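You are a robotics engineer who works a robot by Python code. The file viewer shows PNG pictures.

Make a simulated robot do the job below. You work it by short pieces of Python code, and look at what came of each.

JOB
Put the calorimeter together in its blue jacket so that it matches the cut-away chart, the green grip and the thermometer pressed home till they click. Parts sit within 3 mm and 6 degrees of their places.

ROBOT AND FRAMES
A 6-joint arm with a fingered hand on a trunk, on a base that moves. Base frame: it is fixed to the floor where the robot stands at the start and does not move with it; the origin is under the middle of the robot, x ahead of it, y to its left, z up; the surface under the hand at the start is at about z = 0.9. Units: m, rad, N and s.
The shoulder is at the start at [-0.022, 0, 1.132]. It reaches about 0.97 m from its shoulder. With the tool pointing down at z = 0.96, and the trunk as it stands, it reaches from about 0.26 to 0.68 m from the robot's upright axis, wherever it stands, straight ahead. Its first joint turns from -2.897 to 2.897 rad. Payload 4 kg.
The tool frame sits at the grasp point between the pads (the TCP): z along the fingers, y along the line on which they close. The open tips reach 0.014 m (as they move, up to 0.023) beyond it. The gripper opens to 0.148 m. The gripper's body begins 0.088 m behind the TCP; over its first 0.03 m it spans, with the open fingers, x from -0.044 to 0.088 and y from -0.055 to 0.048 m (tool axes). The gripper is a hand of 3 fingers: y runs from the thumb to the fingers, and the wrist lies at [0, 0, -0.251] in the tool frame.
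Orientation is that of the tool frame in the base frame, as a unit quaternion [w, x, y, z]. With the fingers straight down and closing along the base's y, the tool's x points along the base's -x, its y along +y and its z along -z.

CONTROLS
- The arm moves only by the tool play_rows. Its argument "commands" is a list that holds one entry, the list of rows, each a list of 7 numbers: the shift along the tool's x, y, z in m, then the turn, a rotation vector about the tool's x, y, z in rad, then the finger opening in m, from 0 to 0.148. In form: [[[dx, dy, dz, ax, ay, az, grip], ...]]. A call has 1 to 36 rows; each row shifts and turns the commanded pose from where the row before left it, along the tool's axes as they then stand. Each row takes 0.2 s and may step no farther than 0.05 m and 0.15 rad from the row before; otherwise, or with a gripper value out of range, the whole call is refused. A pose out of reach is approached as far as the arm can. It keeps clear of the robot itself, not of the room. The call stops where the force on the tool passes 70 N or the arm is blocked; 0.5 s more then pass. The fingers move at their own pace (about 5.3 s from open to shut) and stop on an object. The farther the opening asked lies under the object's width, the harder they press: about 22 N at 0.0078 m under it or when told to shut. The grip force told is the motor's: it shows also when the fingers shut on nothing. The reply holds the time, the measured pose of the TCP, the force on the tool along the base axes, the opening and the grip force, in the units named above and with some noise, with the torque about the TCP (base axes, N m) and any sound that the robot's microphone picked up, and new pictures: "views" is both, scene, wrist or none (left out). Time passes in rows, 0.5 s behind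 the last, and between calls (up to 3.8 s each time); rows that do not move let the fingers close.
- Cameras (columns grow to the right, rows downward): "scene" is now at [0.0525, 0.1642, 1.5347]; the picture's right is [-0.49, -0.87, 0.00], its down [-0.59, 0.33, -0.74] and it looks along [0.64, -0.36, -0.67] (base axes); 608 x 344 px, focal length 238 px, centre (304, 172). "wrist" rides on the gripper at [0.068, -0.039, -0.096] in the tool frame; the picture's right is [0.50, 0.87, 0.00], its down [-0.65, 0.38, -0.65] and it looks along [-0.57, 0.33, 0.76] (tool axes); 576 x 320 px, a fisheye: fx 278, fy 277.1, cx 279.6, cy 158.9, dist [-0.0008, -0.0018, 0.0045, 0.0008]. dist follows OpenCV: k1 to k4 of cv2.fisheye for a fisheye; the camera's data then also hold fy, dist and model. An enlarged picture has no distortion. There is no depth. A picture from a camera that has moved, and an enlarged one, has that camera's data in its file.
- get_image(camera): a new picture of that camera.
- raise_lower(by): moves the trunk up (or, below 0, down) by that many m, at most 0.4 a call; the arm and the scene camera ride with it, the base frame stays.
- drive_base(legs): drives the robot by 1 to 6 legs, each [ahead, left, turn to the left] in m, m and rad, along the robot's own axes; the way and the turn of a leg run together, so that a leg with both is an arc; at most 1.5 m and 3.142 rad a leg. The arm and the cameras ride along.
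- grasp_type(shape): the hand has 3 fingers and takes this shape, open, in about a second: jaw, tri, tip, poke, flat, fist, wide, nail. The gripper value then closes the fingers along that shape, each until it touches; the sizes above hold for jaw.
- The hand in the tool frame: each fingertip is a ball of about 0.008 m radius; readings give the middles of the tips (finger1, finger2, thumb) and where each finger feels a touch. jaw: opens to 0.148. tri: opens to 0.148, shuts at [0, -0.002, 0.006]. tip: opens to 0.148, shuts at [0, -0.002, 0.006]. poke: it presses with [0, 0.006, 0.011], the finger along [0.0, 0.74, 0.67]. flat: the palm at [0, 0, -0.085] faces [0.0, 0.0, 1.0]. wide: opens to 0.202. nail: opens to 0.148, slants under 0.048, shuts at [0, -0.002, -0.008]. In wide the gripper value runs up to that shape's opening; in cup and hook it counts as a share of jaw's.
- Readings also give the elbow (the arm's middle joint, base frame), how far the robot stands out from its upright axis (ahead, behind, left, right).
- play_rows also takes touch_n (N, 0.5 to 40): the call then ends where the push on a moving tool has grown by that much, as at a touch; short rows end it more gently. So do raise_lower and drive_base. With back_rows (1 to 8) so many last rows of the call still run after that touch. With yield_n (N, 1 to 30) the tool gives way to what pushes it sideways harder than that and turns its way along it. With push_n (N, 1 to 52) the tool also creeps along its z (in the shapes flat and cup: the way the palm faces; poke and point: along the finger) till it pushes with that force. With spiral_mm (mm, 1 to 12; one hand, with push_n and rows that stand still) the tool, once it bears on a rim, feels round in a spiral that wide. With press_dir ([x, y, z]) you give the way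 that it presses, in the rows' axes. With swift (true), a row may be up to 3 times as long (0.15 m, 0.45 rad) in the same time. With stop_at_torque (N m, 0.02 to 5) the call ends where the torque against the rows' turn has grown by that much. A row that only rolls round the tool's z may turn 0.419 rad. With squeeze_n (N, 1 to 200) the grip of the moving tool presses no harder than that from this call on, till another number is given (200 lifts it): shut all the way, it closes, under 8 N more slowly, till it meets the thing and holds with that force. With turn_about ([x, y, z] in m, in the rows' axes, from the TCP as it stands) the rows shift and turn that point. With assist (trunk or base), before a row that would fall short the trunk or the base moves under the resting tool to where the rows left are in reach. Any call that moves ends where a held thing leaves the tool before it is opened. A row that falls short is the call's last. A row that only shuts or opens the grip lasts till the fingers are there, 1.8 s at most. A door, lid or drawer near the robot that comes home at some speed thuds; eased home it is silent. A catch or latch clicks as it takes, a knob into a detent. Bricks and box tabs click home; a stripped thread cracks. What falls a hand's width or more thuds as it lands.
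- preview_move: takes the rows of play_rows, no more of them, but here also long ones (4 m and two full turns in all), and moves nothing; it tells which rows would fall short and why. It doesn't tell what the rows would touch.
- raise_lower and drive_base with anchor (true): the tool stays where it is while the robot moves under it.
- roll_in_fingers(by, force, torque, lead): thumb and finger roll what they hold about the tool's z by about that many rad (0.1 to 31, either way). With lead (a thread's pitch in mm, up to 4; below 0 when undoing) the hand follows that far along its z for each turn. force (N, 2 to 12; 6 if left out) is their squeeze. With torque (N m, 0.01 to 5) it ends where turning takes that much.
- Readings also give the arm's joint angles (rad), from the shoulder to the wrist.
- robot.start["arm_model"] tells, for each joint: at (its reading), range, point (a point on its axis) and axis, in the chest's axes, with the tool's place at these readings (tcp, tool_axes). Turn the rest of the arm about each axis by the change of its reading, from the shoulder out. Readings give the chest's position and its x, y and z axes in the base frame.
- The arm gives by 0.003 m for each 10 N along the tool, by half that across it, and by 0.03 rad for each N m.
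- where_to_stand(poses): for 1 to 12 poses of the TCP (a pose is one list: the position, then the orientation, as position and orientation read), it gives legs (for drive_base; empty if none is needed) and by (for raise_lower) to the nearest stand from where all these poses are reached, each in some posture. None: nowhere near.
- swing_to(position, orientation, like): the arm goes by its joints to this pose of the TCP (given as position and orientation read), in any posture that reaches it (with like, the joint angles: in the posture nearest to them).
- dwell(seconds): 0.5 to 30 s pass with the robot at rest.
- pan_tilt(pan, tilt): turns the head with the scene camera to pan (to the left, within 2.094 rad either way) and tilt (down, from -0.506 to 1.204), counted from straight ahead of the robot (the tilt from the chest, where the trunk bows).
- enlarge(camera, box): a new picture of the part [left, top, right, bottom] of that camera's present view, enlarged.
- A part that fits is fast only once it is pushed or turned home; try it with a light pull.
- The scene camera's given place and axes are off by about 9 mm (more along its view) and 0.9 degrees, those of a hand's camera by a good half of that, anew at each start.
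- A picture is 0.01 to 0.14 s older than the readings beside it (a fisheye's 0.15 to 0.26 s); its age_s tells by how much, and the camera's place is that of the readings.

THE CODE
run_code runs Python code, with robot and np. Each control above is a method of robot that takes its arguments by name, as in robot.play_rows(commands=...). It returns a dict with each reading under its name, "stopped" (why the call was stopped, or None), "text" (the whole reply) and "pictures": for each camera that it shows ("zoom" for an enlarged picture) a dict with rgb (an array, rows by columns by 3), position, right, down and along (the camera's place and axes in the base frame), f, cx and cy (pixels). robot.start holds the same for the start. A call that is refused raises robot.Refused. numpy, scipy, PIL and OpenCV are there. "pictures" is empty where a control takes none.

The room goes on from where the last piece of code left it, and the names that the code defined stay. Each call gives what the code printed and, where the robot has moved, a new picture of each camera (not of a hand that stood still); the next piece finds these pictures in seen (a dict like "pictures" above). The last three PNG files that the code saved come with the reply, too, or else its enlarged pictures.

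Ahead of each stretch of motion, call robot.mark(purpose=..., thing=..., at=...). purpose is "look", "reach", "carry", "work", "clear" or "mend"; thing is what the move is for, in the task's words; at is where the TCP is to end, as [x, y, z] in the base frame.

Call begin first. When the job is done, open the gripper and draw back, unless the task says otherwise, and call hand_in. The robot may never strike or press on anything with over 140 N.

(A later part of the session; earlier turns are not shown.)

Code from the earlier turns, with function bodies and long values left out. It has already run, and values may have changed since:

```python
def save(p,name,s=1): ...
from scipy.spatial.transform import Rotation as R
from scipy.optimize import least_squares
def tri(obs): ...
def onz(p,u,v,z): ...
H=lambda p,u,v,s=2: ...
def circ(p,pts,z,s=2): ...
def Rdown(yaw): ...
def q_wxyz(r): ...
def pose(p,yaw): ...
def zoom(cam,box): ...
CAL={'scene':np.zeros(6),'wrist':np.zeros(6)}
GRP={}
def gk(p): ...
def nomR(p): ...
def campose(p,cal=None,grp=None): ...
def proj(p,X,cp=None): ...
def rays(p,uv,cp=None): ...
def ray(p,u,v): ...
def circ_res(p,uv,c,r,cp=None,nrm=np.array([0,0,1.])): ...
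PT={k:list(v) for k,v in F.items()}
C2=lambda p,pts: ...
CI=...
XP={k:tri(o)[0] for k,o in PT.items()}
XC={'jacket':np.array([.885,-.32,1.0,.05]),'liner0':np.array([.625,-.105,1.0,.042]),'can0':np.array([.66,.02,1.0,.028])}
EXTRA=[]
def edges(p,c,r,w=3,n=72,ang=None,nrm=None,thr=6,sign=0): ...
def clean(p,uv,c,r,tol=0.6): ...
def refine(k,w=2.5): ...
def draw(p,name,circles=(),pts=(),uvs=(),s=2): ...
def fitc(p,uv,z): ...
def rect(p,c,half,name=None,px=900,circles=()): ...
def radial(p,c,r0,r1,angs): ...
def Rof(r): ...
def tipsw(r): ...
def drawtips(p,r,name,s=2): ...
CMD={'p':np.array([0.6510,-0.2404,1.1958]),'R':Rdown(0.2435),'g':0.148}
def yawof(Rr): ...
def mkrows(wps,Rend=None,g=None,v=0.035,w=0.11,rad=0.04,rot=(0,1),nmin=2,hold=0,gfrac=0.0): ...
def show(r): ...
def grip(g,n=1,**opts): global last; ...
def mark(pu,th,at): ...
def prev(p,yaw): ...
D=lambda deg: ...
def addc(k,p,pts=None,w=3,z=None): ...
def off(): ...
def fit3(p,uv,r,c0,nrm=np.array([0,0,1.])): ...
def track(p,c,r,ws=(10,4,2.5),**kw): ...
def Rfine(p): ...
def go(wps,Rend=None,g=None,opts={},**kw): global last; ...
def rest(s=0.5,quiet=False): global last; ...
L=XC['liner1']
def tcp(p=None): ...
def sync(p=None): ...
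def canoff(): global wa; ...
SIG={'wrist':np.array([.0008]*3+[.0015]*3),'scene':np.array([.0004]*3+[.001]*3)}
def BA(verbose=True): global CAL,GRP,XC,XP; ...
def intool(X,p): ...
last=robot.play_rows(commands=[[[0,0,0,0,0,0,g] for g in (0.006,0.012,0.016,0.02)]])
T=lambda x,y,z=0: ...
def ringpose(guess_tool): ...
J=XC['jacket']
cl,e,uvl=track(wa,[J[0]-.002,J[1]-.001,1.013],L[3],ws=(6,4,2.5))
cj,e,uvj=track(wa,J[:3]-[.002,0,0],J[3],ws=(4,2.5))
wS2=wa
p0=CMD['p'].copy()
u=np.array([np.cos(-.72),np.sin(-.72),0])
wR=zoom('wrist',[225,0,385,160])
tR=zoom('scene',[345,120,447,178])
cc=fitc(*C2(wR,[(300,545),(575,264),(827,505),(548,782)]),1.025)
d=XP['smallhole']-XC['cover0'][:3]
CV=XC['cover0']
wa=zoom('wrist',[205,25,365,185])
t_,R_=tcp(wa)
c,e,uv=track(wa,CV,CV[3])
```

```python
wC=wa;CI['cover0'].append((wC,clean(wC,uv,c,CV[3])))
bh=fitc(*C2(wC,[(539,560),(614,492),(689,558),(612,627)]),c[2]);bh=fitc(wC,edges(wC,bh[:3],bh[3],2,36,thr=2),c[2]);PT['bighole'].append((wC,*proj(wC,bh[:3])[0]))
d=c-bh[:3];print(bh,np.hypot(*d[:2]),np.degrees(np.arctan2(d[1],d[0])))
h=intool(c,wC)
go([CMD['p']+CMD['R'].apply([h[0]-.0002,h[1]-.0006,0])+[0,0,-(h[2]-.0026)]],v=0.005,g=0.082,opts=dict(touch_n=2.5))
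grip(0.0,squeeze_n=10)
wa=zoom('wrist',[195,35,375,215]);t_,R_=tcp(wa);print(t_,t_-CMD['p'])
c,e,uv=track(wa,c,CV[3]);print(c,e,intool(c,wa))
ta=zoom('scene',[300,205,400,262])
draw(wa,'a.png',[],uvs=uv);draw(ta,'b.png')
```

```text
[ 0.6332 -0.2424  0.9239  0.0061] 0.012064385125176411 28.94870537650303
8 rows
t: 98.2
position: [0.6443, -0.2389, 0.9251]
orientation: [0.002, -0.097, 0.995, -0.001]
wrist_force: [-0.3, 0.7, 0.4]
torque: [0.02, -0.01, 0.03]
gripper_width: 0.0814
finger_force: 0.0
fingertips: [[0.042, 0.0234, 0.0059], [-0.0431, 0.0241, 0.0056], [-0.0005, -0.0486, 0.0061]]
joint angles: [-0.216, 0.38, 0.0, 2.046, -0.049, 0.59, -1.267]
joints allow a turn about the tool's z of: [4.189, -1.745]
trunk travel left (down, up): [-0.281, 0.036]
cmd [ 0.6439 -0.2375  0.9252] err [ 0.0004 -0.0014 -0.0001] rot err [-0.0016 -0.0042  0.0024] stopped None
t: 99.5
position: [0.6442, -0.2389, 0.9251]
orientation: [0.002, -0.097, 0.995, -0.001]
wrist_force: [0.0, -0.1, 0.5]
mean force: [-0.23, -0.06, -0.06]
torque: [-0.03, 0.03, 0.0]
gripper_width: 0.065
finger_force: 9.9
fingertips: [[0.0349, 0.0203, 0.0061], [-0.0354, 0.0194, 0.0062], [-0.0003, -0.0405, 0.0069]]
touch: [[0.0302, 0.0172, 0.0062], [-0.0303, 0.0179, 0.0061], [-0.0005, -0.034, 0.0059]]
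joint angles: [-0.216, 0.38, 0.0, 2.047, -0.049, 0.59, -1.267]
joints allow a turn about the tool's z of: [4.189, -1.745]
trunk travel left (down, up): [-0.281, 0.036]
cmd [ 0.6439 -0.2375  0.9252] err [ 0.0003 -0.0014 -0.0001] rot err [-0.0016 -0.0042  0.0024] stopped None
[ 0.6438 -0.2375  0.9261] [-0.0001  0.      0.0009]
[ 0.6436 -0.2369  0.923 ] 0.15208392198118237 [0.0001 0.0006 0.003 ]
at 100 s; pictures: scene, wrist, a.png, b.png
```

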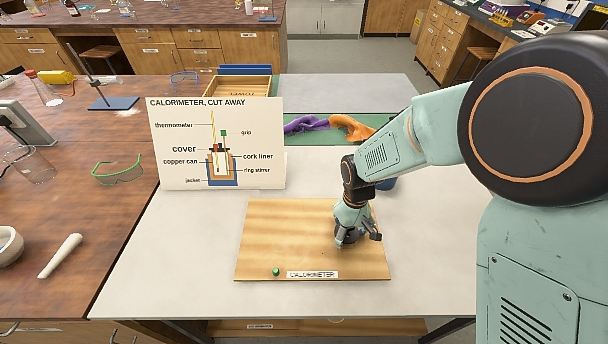

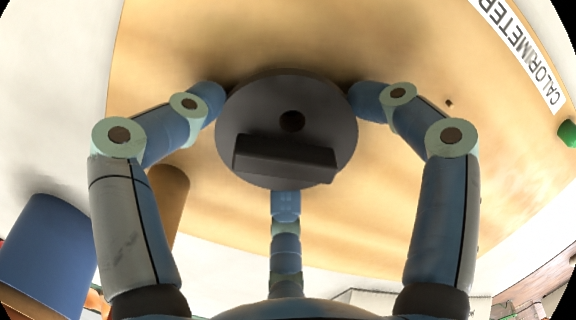

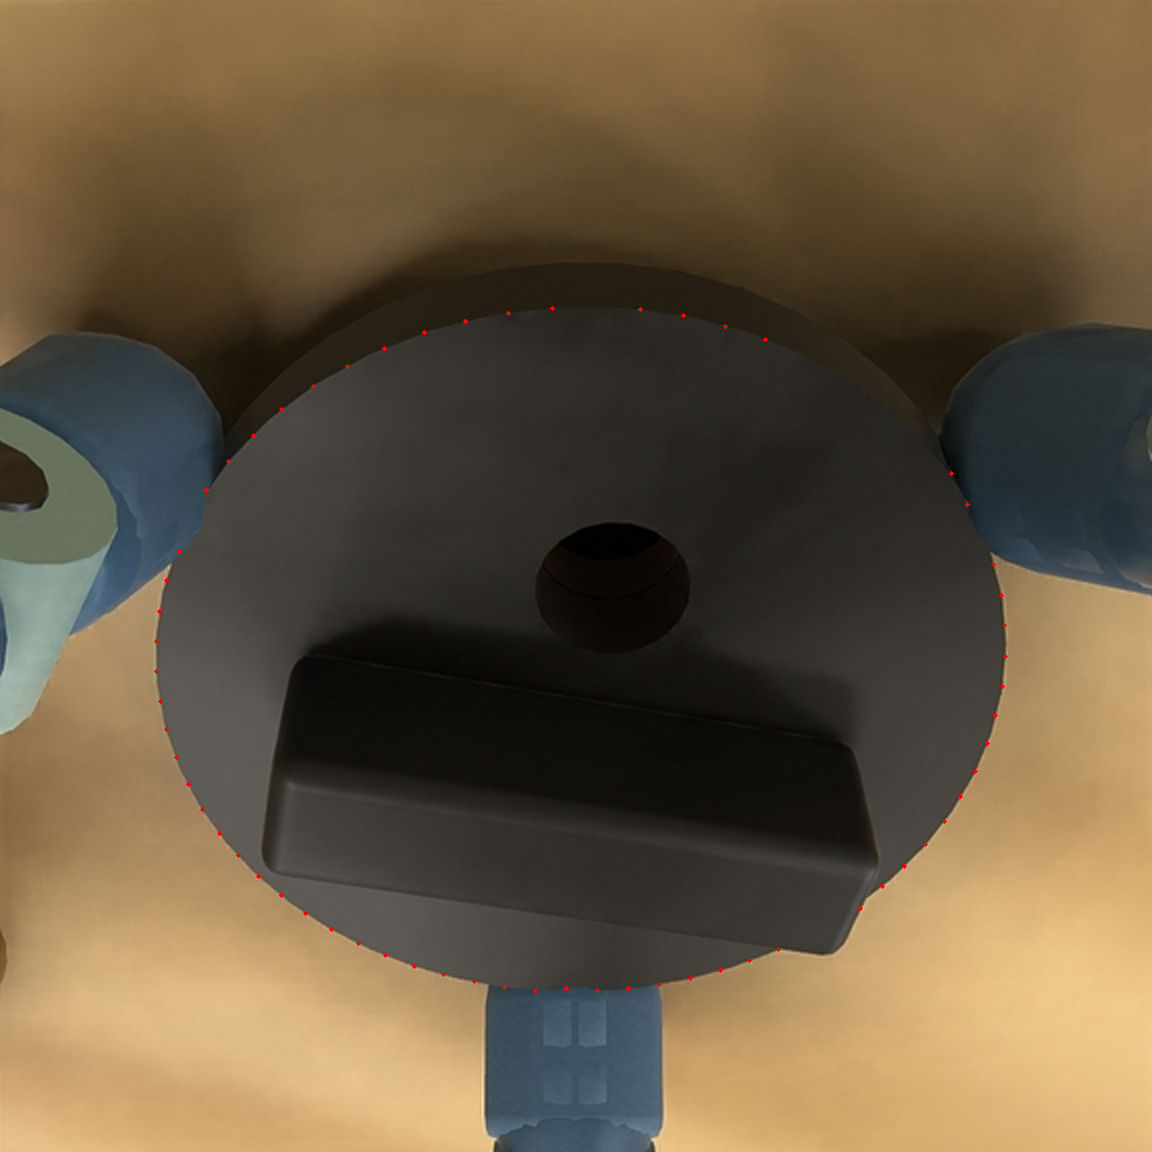

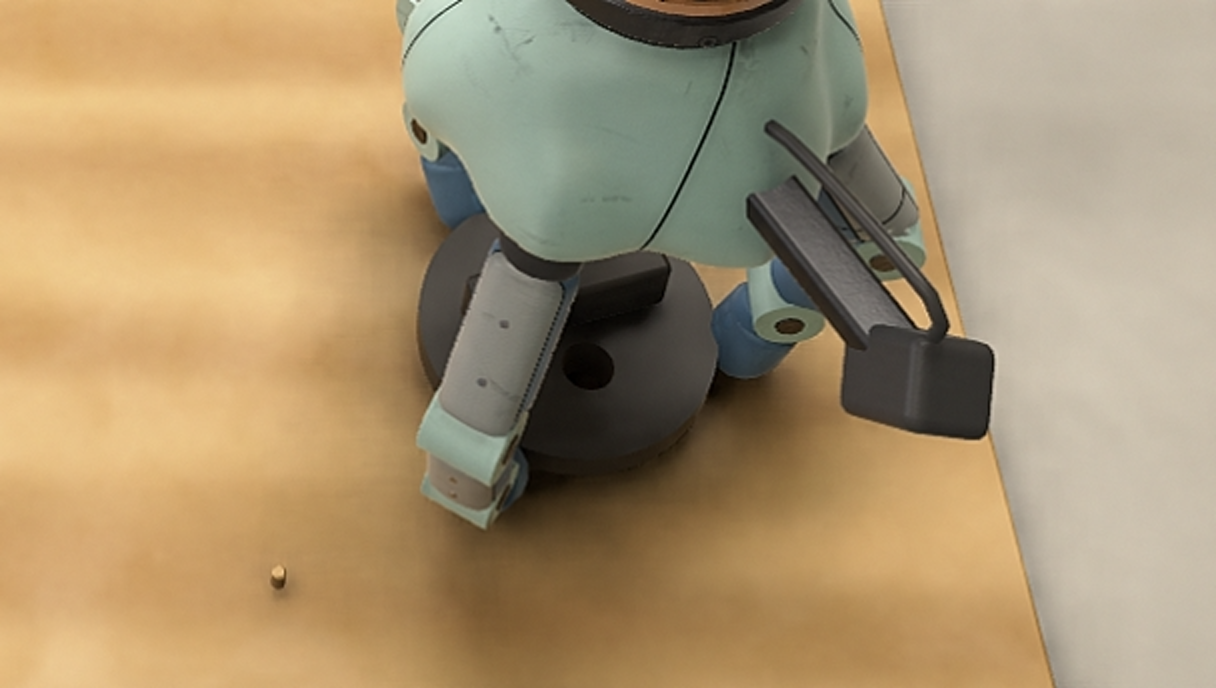

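```python
BA(['cover0','bighole','smallhole','rodS','canS','linerS'])
CV=XC['cover0'];hC=intool(c,wa);CA=XC['canS']
mark('carry','cover',[CA[0],CA[1],CA[2]+.011])
go([CMD['p']+[0,0,.018]],v=0.006,hold=2)
wa=zoom('wrist',[195,35,375,215]);t_,R_=tcp(wa)
c,e,uv=track(wa,t_+R_.apply(hC),CV[3],ws=(6,3,2),thr=3);h=intool(c,wa);print(c,e,h)
assert np.linalg.norm(h-hC)<0.001 and last['finger_force']>8
Rt=D(11-65.6)
tg=np.array([CA[0],CA[1],XP['rodS'][2]+0.015+0.012])-Rt.apply(h)
go([[CMD['p'][0],CMD['p'][1],1.152],[0.85,-0.316,1.152],tg],Rt,v=0.018,w=0.1,rad=[.07,.04],rot=(.42,.97),hold=2)
rest(0.5,True)
wa=zoom('wrist',[185,0,385,210]);ta=zoom('scene',[335,110,455,180]);print(tcp(wa)[0])
draw(wa,'a.png',[XC['linerS'],XC['jacket2'],CA]);draw(ta,'b.png',[XC['linerS']],[XP['rodS']])
```

```text
scene [-0.005   0.0049 -0.0031  0.0011  0.0005  0.0011] +- [0.001  0.001  0.0014 0.001  0.0013 0.0013]
wrist [-0.0027  0.0025 -0.0068 -0.0025 -0.0031 -0.0014] +- [0.0005 0.0008 0.001  0.0009 0.0012 0.0013]
grp rms 0.4
bighole [ 0.633  -0.2438  0.9231] +- [0.0005 0.0006 0.0011] 0.27
smallhole [ 0.6604 -0.2288  0.923 ] +- [0.0005 0.0006 0.0011] 0.2
rodS [ 0.9081 -0.3438  1.08  ] +- [0.0009 0.0006 0.0014] 0.42
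cover0 [ 0.6436 -0.2379  0.9228  0.035 ] +- [0.0005 0.0006 0.001  0.0001] 0.14
linerS [ 0.8935 -0.3327  1.0129  0.0423] +- [0.0009 0.0006 0.0014 0.0001] 0.12
canS [ 0.8928 -0.3323  1.0253  0.029 ] +- [0.0009 0.0006 0.0014 0.0001] 0.18
8 rows
t: 101.2
position: [0.6453, -0.2378, 0.9437]
orientation: [0.002, -0.097, 0.995, -0.001]
wrist_force: [0.5, -0.1, -0.4]
mean force: [-0.44, -0.14, -0.53]
torque: [0.02, 0.01, 0.01]
gripper_width: 0.0647
finger_force: 10.0
fingertips: [[0.0349, 0.0203, 0.0061], [-0.0354, 0.0194, 0.0062], [-0.0003, -0.0405, 0.0069]]
touch: [[0.0306, 0.0165, 0.0057], [-0.0301, 0.0175, 0.0059], [-0.0003, -0.0353, 0.0061]]
joint angles: [-0.216, 0.344, 0.0, 2.037, -0.045, 0.635, -1.271]
joints allow a turn about the tool's z of: [4.189, -1.745]
trunk travel left (down, up): [-0.281, 0.036]
cmd [ 0.6439 -0.2375  0.9432] err [ 0.0014 -0.0003  0.0005] rot err [-0.0016 -0.0042  0.0024] stopped None
[ 0.644  -0.2372  0.9408] 0.21493348377850977 [-0.0001  0.0006  0.003 ]
30 rows
t: 107.3
position: [0.8937, -0.3318, 1.1087]
orientation: [0.001, 0.458, 0.889, 0.001]
wrist_force: [0.2, -0.4, 0.1]
mean force: [-0.04, 0.18, -0.15]
torque: [0.01, -0.01, 0.04]
gripper_width: 0.0647
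finger_force: 9.9
fingertips: [[0.0349, 0.0203, 0.0061], [-0.0354, 0.0194, 0.0062], [-0.0003, -0.0405, 0.0069]]
touch: [[0.0312, 0.0171, 0.0058], [-0.0306, 0.0182, 0.0066], [0.0001, -0.0349, 0.007]]
joint angles: [0.096, 0.705, 0.0, 0.84, 0.012, 1.47, -0.473]
joints allow a turn about the tool's z of: [3.491, -2.443]
trunk travel left (down, up): [-0.281, 0.036]
cmd [ 0.8923 -0.3326  1.11  ] err [ 0.0014  0.0008 -0.0013] rot err [ 0.0009 -0.0027  0.0015] stopped None
[ 0.8909 -0.3321  1.1108]
at 108 s; pictures: scene, wrist, a.png, b.png
```

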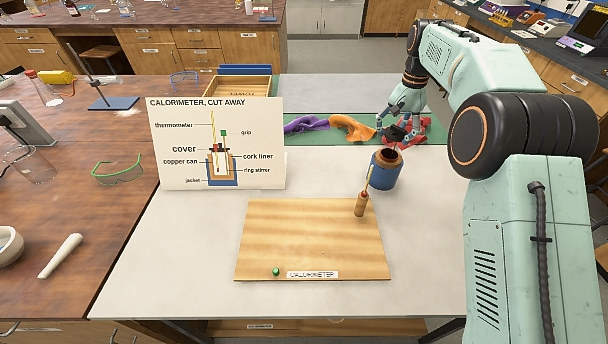

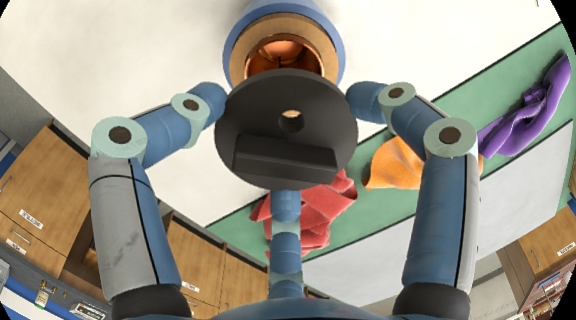

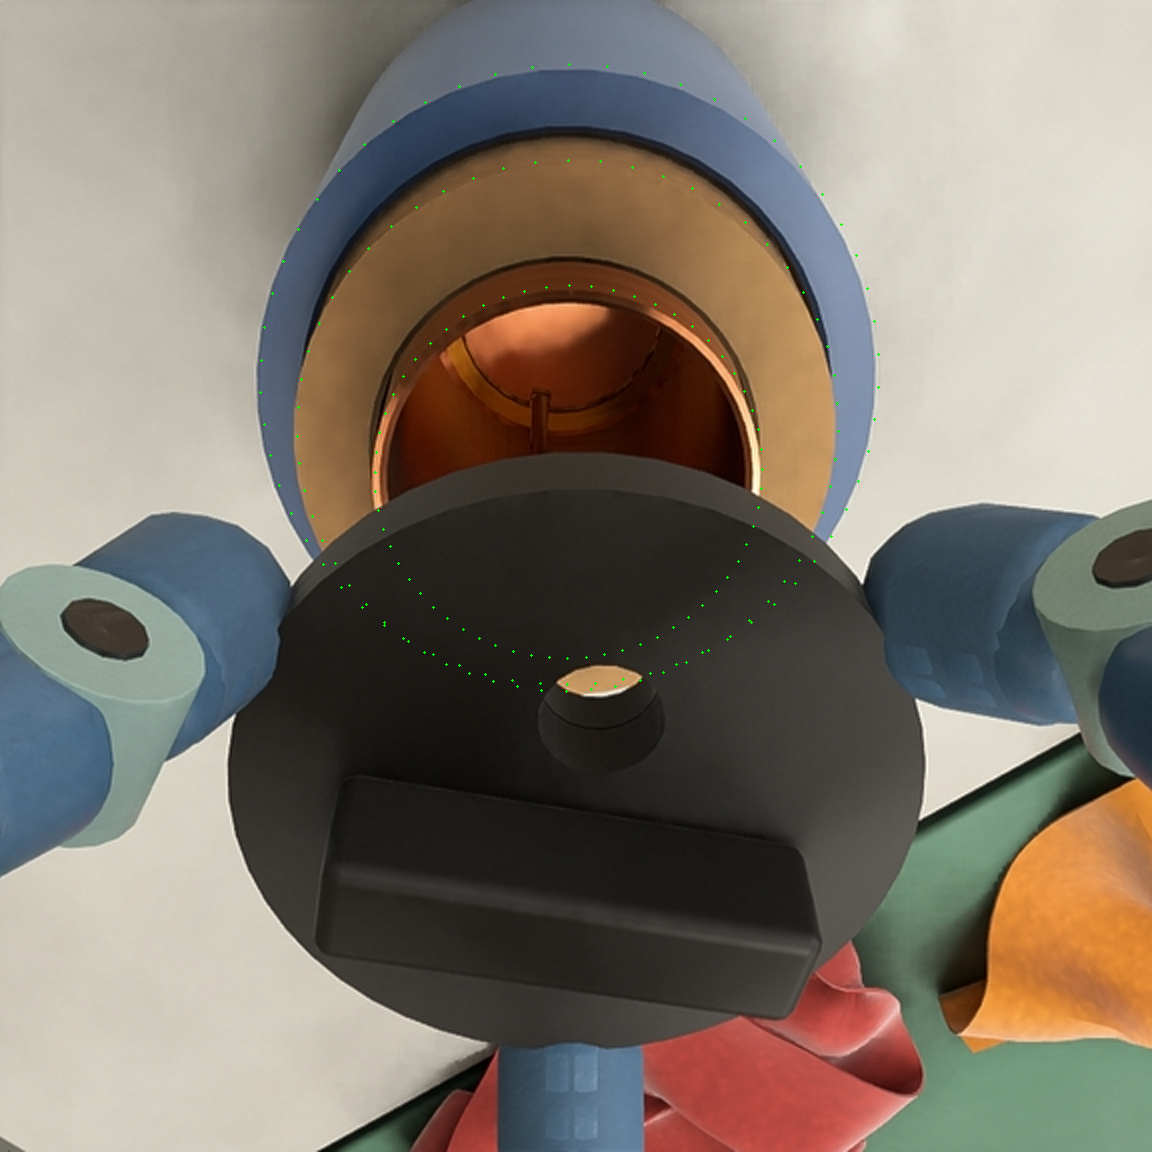

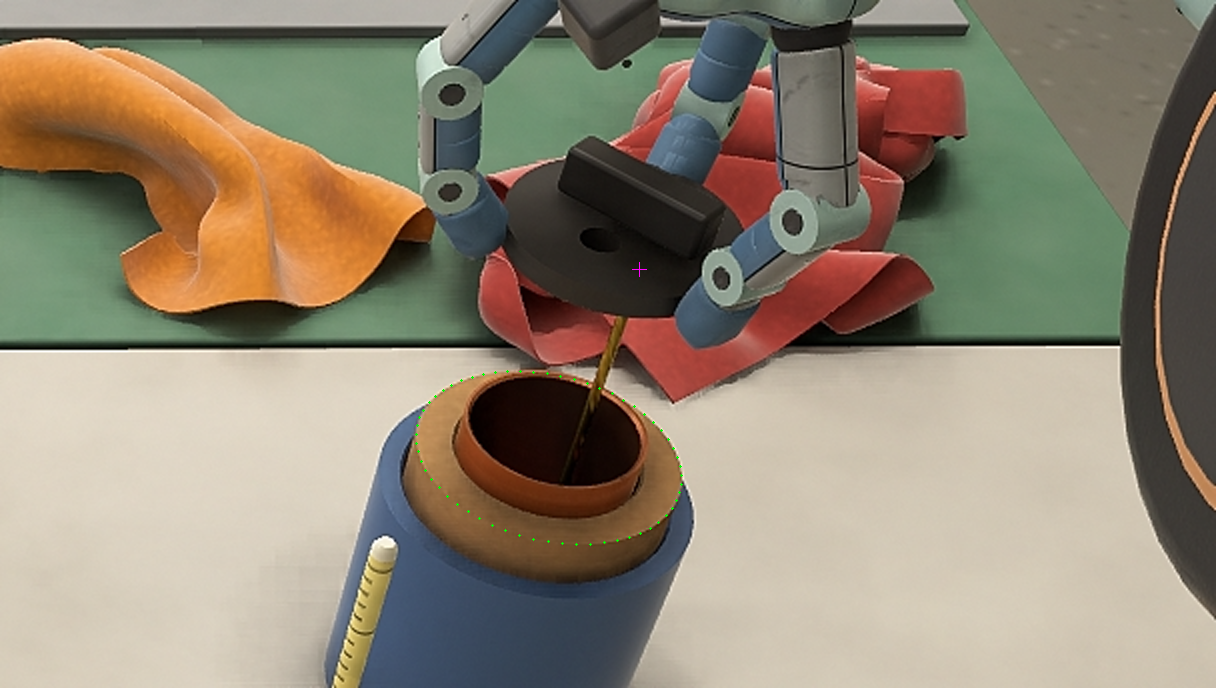

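```python
def fit5(p,uv,r,c0):
    nn=lambda x:np.array([x[3],x[4],1])/np.linalg.norm([x[3],x[4],1])
    s=least_squares(lambda x:circ_res(p,uv,x[:3],r,nrm=nn(x)),np.r_[c0,0,0],loss='cauchy',f_scale=.4,x_scale=.001)
    return s.x[:3],nn(s.x),np.median(np.abs(s.fun))
def locate(p,az,half=100):
    # camera place from the jacket's and liner's rims
    GRP.pop(gk(p),None);ang=np.arange(az-half,az+half,2.5);obs=[];sh=0
    for k in ('jacket2','linerS'):
        c,e,uv=track(p,XC[k][:3]+sh,XC[k][3],ws=(6,3,2) if k=='jacket2' else (3,2),ang=ang,thr=3);sh=c-XC[k][:3];obs.append((k,uv));print(' ',k,sh,round(e,2),len(uv))
    def f(x):
        cp=campose(p,CAL,{gk(p):x})
        return np.r_[x/SIG['wrist']*[.5,.5,.5,1,1,1],np.concatenate([circ_res(p,uv,XC[k][:3],XC[k][3],cp)/.6 for k,uv in obs])]
    GRP[gk(p)]=least_squares(f,np.zeros(6),loss='cauchy',x_scale=.001).x;print('  grp',GRP[gk(p)])
def coverpose(p):
    t_,R_=tcp(p)
    c,e,uv=track(p,t_+R_.apply(hC),CV[3],ws=(8,3,2),thr=3,n=144);c5,n5,e5=fit5(p,uv,CV[3],c);print('cover',c,round(e,2),'5dof',c5,n5,round(e5,2),intool(c,p))
    a=yawof(R_)+np.radians(17.6);b=c-0.012*np.array([np.cos(a),np.sin(a),0])
    for w in (4,2): b=fitc(p,edges(p,b[:3],.0061,w,48,thr=1),c[2])
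    d=c-b[:3];a1=np.arctan2(d[1],d[0]);print('big',b,np.hypot(*d[:2]),np.degrees(a1),'by yaw',np.degrees(a))
    return c,a1,a
locate(wa,155);c,a1,a0=coverpose(wa)
e=onz(*H(wa,780,1018),c[2]+.0155)-onz(*H(wa,335,958),c[2]+.0155);a2=np.arctan2(e[1],e[0])-np.pi/2;print('by handle',np.degrees(a2))
print('rod base',onz(*H(wa,541,399),XP['rodSb'][2]),XP['rodSb'])
for a in (a0,a1,a2): print('hole - rod',c+.01907*np.array([np.cos(a),np.sin(a),0])-XP['rodS'])
print('scene big hole',onz(*H(ta,599,239.5),c[2]), track(ta,XC['linerS'],L[3],ws=(3,2),ang=np.arange(60,280,3))[0]-XC['linerS'][:3])
```

```text
jacket2 [ 0.0002 -0.0007  0.0005] 0.12 80
  linerS [ 0.0002 -0.0006  0.0005] 0.1 66
  grp [ 0.0003 -0.0005  0.0002  0.0007  0.0008  0.0006]
cover [ 0.8912 -0.3314  1.1072] 0.1 5dof [ 0.8912 -0.3314  1.1071] [-0.0008 -0.0003  1.    ] 0.1 [-0.0001  0.0005  0.0031]
big [ 0.8814 -0.3244  1.1072  0.0061] 0.012012667326489434 -35.692782048483714 by yaw -36.826493665676466
by handle -35.1869935167348
rod base [ 0.9076 -0.3434  0.9378] [ 0.9078 -0.344   0.9378]
hole - rod [-0.0017  0.001   0.0272]
hole - rod [-0.0014  0.0013  0.0272]
hole - rod [-0.0013  0.0014  0.0272]
scene big hole [ 0.8816 -0.324   1.1072] [-0.0003  0.0001  0.0002]
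at 108 s; pictures: none, as the robot has not moved
```

```python
def holeoff():
    global wa
    wa=zoom('wrist',[185,0,385,210]);locate(wa,155,90);c,a1,a0=coverpose(wa)
    d=c+.01907*np.array([np.cos(a1),np.sin(a1),0])-XP['rodS'];print('hole - rod',d,'cover - can',c-CA[:3]);return d
go([CMD['p']+[.0013,-.0012,-.009]],v=0.004,hold=3)
d=holeoff()
```

```text
8 rows
t: 109.6
position: [0.8926, -0.3324, 1.1005]
orientation: [0.001, 0.458, 0.889, 0.001]
wrist_force: [0.2, 0.3, 0.0]
mean force: [0.28, -0.14, -0.45]
torque: [0.01, 0.01, 0.01]
gripper_width: 0.0647
finger_force: 9.6
fingertips: [[0.0349, 0.0203, 0.0061], [-0.0354, 0.0194, 0.0062], [-0.0003, -0.0405, 0.0069]]
touch: [[0.0303, 0.0167, 0.0056], [-0.0305, 0.0174, 0.0062], [0.0001, -0.0354, 0.0059]]
joint angles: [0.099, 0.71, 0.0, 0.857, 0.012, 1.447, -0.476]
joints allow a turn about the tool's z of: [3.491, -2.443]
trunk travel left (down, up): [-0.281, 0.036]
cmd [ 0.8936 -0.3338  1.101 ] err [-0.001   0.0014 -0.0005] rot err [ 0.0009 -0.0027  0.0015] stopped None
  jacket2 [ 0.0011 -0.0007  0.0009] 0.13 72
  linerS [ 0.001  -0.0007  0.0009] 0.13 65
  grp [ 0.0002 -0.001   0.      0.0025  0.0001  0.0001]
cover [ 0.893  -0.3338  1.0981] 0.12 5dof [ 0.893  -0.3338  1.0982] [ 0.0007 -0.0027  1.    ] 0.09 [-0.0003  0.0006  0.0032]
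big [ 0.8833 -0.3267  1.0981  0.0061] 0.01198500483053121 -36.0985667247817 by yaw -36.916468826589075
hole - rod [ 0.0003 -0.0012  0.0182] cover - can [ 0.0002 -0.0015  0.0728]
at 110 s; pictures: scene, wrist, 229_zoom.png
```

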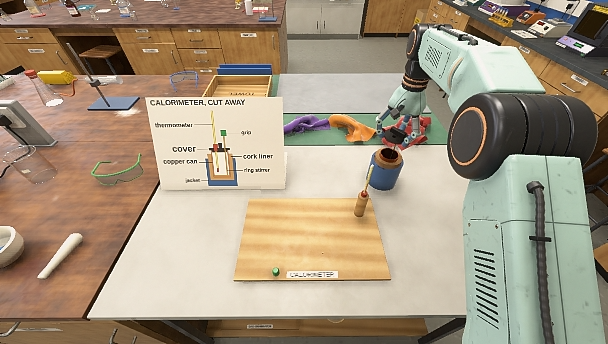

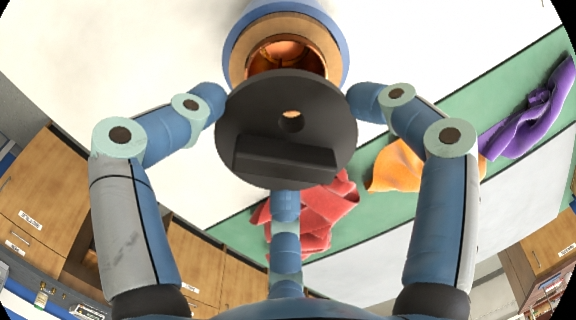

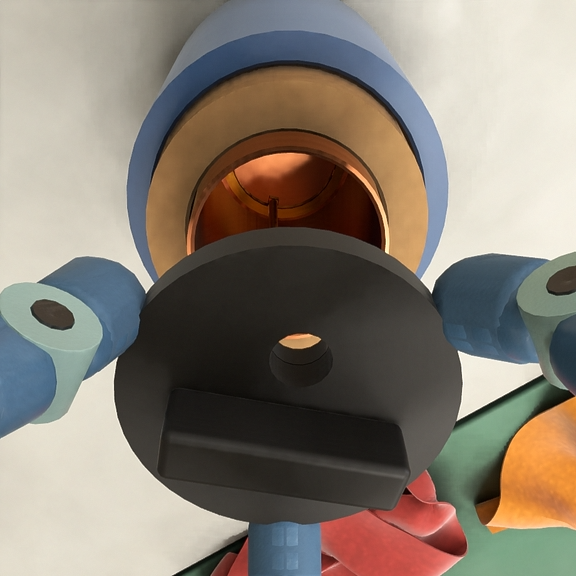

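```python
tb=zoom('scene',[345,110,447,168])
for p,z,g in ((ta,1.1072,[.8816,-.324]),(tb,1.0981,[.8833,-.3262])):
    b=np.r_[g,z]
    for w in (3,2): b=fitc(p,edges(p,b[:3],.0061,w,36,thr=1,sign=1),z)
    print(b,track(p,XC['linerS'],L[3],ws=(3,2),ang=np.arange(60,280,3))[0]-XC['linerS'][:3])
print('rod base',onz(wa,273.5,202.5,XP['rodSb'][2]))
draw(tb,'a.png',[b],[XP['rodS']-[0,0,z] for z in (0,.02,.04,.06)]);draw(wa,'b.png',[CA],[XP['rodSb']])
```

```text
[ 0.8812 -0.3242  1.1072  0.0057] [-0.0003  0.0001  0.0002]
[ 0.8831 -0.3266  1.0981  0.0059] [-0. -0. -0.]
rod base [ 0.9078 -0.3435  0.9378]
at 110 s; pictures: a.png, b.png
```

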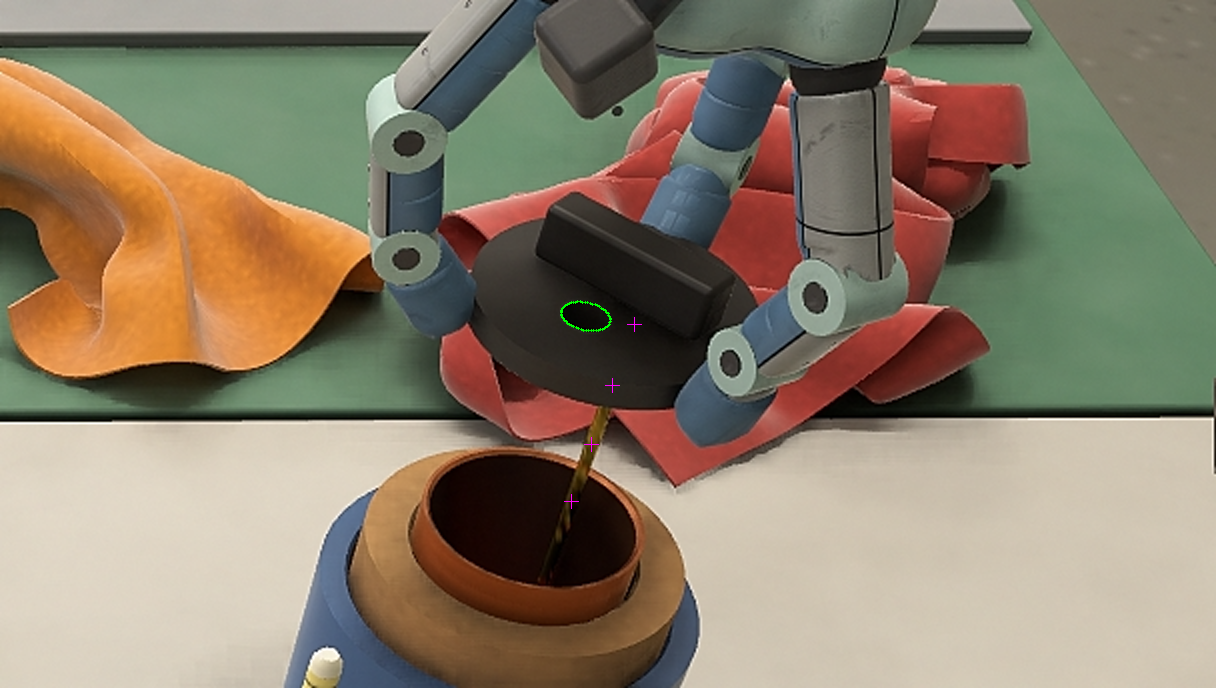

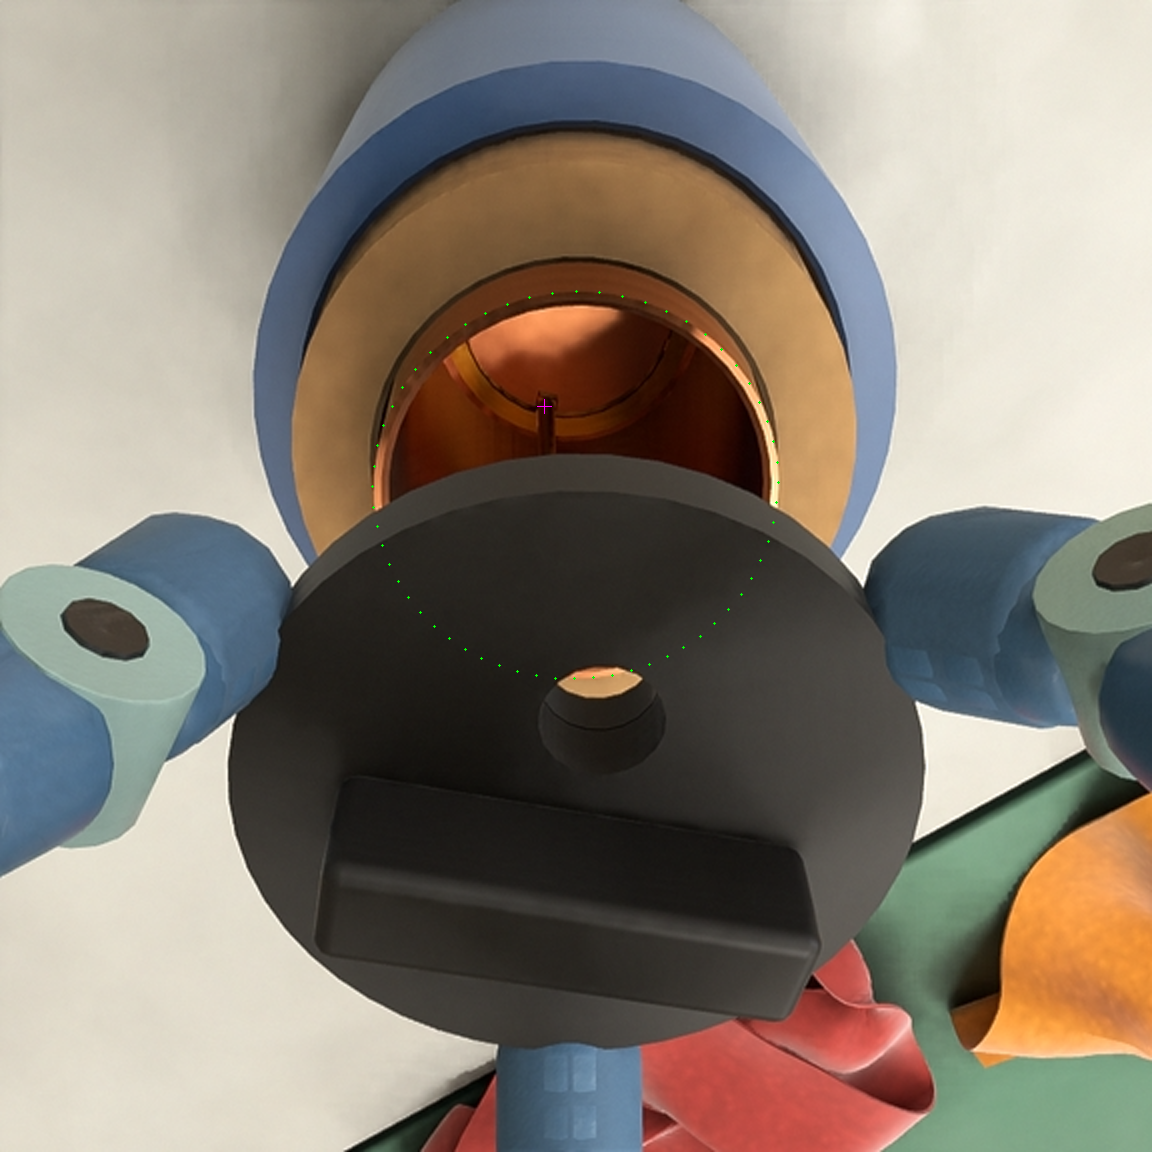

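```python
go([CMD['p']+[-.0001,.0009,-.0012]],v=0.002,hold=3)
d=holeoff()
if np.hypot(*d[:2])<0.0009:
    go([CMD['p']+[0,0,-.012]],v=0.002,opts=dict(touch_n=1.5),hold=2)
    d=holeoff()
```

```text
6 rows
t: 110.9
position: [0.8937, -0.3335, 1.1001]
orientation: [0.001, 0.458, 0.889, 0.001]
wrist_force: [-0.1, -0.8, -0.9]
mean force: [0.33, -0.02, -0.66]
torque: [-0.01, -0.04, 0.0]
gripper_width: 0.0647
finger_force: 9.9
fingertips: [[0.0349, 0.0203, 0.0061], [-0.0354, 0.0194, 0.0062], [-0.0003, -0.0405, 0.0069]]
touch: [[0.03, 0.0169, 0.0059], [-0.0306, 0.0184, 0.006], [-0.0002, -0.0345, 0.0051]]
joint angles: [0.099, 0.71, 0.0, 0.857, 0.012, 1.445, -0.476]
joints allow a turn about the tool's z of: [3.491, -2.443]
trunk travel left (down, up): [-0.281, 0.036]
cmd [ 0.8935 -0.3329  1.0998] err [ 0.0002 -0.0006  0.0003] rot err [ 0.0009 -0.0027  0.0015] stopped None
  jacket2 [ 0.0005 -0.0003 -0.0001] 0.15 72
  linerS [ 0.0004 -0.0003 -0.0001] 0.13 63
  grp [ 0.0001 -0.0003 -0.0004  0.0004  0.     -0.    ]
cover [ 0.8929 -0.3336  1.0974] 0.11 5dof [ 0.8929 -0.3336  1.0974] [-0.0011 -0.0015  1.    ] 0.1 [-0.0002  0.0006  0.0031]
big [ 0.8832 -0.3266  1.0974  0.0061] 0.01200203752012176 -35.78949193831023 by yaw -36.83520919874677
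hole - rod [ 0.0003 -0.001   0.0175] cover - can [ 0.0001 -0.0013  0.0721]
at 111 s; pictures: scene, wrist, 234_zoom.png
```

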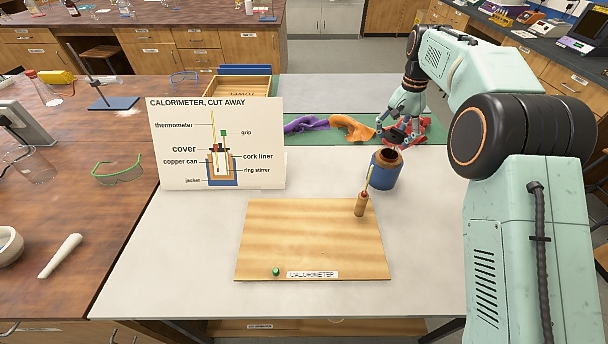

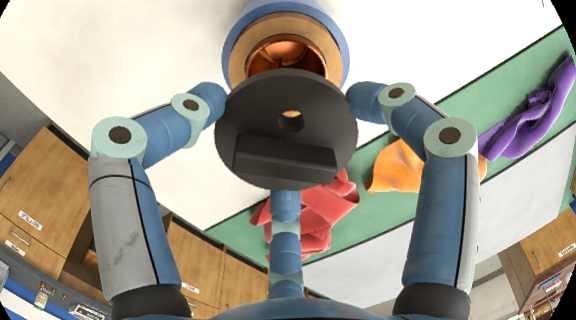

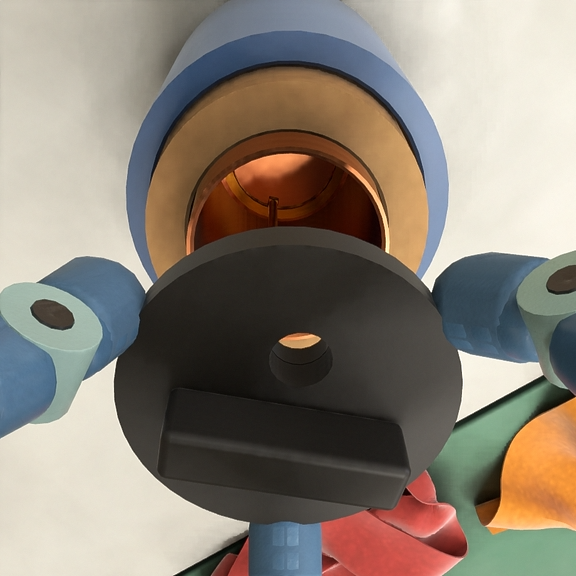

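```python
go([CMD['p']+[-.0002,.0003,-.002],CMD['p']+[-.0002,.0003,-.014]],v=0.002,rad=.001,opts=dict(touch_n=1.5),hold=2)
d=holeoff()
tb=zoom('scene',[345,110,447,168]);draw(tb,'a.png',[],[XP['rodS']-[0,0,z] for z in (0,.02,.04,.06)]);draw(wa,'b.png',[CA],[XP['rodSb']])
```

```text
12 rows
t: 113.5
position: [0.8934, -0.3338, 1.086]
orientation: [0.001, 0.458, 0.889, 0.001]
wrist_force: [0.3, -0.2, -0.6]
mean force: [-0.26, -0.13, -0.98]
torque: [0.01, -0.01, 0.0]
gripper_width: 0.0646
finger_force: 9.6
fingertips: [[0.0349, 0.0203, 0.0061], [-0.0356, 0.02, 0.0041], [-0.0003, -0.0405, 0.0069]]
touch: [[0.0298, 0.0172, 0.0061], [-0.0306, 0.0168, 0.0057], [0.0007, -0.0359, 0.006]]
joint angles: [0.098, 0.709, 0.0, 0.901, 0.012, 1.403, -0.475]
joints allow a turn about the tool's z of: [3.491, -2.443]
trunk travel left (down, up): [-0.281, 0.036]
cmd [ 0.8933 -0.3326  1.0858] err [ 0.0001 -0.0012  0.0002] rot err [ 0.0009 -0.0027  0.0015] stopped None
  jacket2 [ 0.0004 -0.0016 -0.0007] 0.15 72
  linerS [ 0.0004 -0.0015 -0.0006] 0.11 59
  grp [ 0.0011 -0.0003 -0.0011  0.0005  0.0007  0.0005]
cover [ 0.8919 -0.333   1.0835] 0.19 5dof [ 0.892  -0.3331  1.0833] [-0.0044  0.      1.    ] 0.1 [-0.0003  0.0005  0.0029]
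big [ 0.8822 -0.3259  1.0835  0.0061] 0.012026359064732985 -36.2025169860739 by yaw -36.868644357221164
hole - rod [-0.0008 -0.0005  0.0035] cover - can [-0.0009 -0.0007  0.0581]
at 114 s; pictures: scene, wrist, a.png, b.png
```

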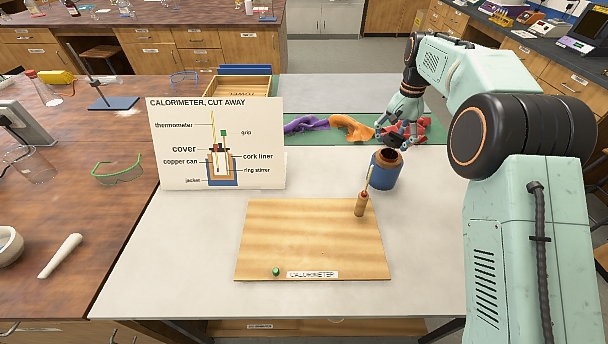

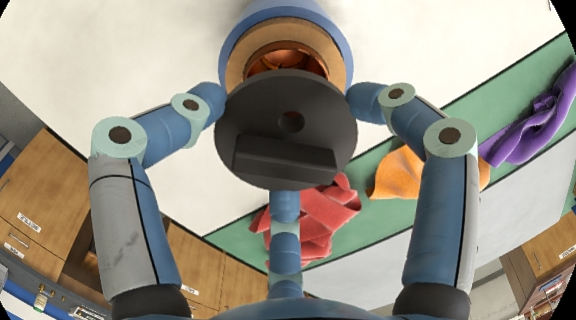

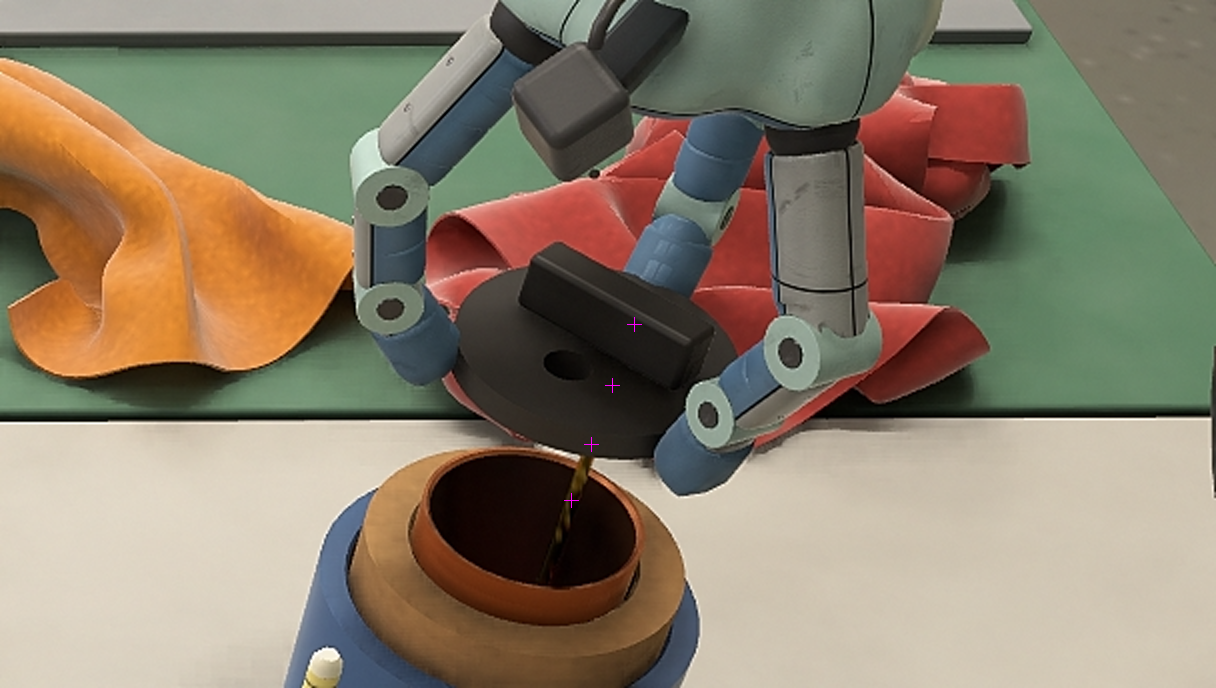

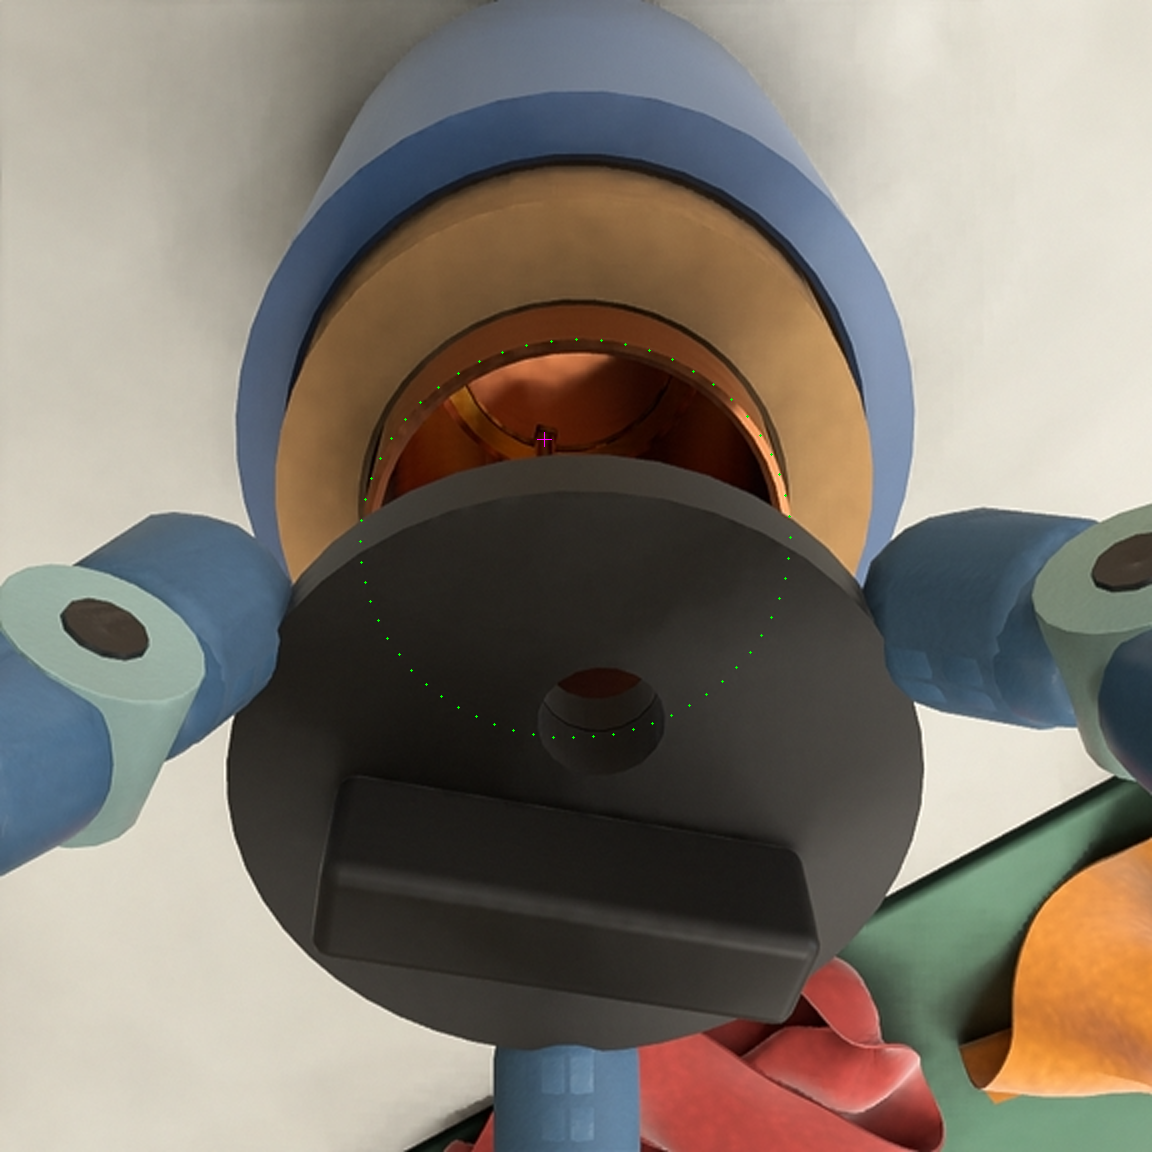

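```python
go([CMD['p']+[.0007,.0004,-.0515]],v=0.004,opts=dict(touch_n=3),hold=2)
rest(0.5)
wa=zoom('wrist',[175,0,395,230]);locate(wa,155,70);c,a1,a0=coverpose(wa);print(c-CA[:3],tcp(wa)[0])
tb=zoom('scene',[335,120,447,188]);draw(tb,'a.png',[],[XP['rodS']]);draw(wa,'b.png',[],[XP['rodS']])
```

```text
17 rows
t: 117.4
position: [0.894, -0.3308, 1.0356]
orientation: [0.001, 0.458, 0.889, 0.001]
wrist_force: [-0.8, -0.8, 1.5]
mean force: [0.09, -1.4, 2.19]
torque: [0.02, -0.02, -0.01]
gripper_width: 0.0646
finger_force: 9.1
fingertips: [[0.0349, 0.0203, 0.0061], [-0.0348, 0.0197, 0.0059], [-0.0003, -0.0405, 0.0069]]
touch: [[0.0297, 0.017, 0.0061], [-0.0307, 0.0176, 0.0059], [-0.0008, -0.0353, 0.0057]]
joint angles: [0.094, 0.74, 0.0, 0.99, 0.012, 1.285, -0.473]
joints allow a turn about the tool's z of: [3.491, -2.443]
trunk travel left (down, up): [-0.281, 0.036]
stopped in row 17: the force on the tool changed by as much as was asked; the commanded pose now lies on the row's line, as far along as the tool got
cmd [ 0.894  -0.3322  1.0343] err [0.     0.0014 0.0013] rot err [ 0.0009 -0.0027  0.0015] stopped stopped in row 17: the force on the tool changed by as much as was asked; the commanded pose now lies on the row's line, as far along as the tool got
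t: 117.9
position: [0.894, -0.3308, 1.0356]
orientation: [0.001, 0.458, 0.889, 0.001]
wrist_force: [-0.6, 0.6, 0.9]
mean force: [0.05, 0.08, 0.78]
torque: [-0.01, 0.01, -0.01]
gripper_width: 0.0646
finger_force: 9.5
fingertips: [[0.0349, 0.0203, 0.0061], [-0.0348, 0.0197, 0.0059], [-0.0003, -0.0405, 0.0069]]
touch: [[0.0299, 0.0175, 0.0058], [-0.0292, 0.018, 0.0057], [0.0001, -0.0353, 0.006]]
joint angles: [0.094, 0.74, 0.0, 0.99, 0.012, 1.285, -0.473]
trunk travel left (down, up): [-0.281, 0.036]
cmd [ 0.894  -0.3322  1.0343] err [0.     0.0014 0.0013] rot err [ 0.0009 -0.0027  0.0015] stopped None
  jacket2 [0.0015 0.0003 0.0001] 0.15 55
  linerS [0.0011 0.0005 0.0008] 0.19 37
  grp [-0.001   0.0007  0.0001  0.0125  0.0007  0.0006]
cover [ 0.8941 -0.3317  1.032 ] 0.41 5dof [ 0.8938 -0.3316  1.0324] [ 0.0096 -0.0049  0.9999] 0.08 [-0.0005  0.0007  0.0033]
big [ 0.8844 -0.3246  1.032   0.0061] 0.011920754480877198 -36.15348387077523 by yaw -36.84054385406812
[0.0012 0.0007 0.0067] [ 0.8943 -0.3311  1.0359]
at 118 s; pictures: scene, wrist, a.png, b.png
```

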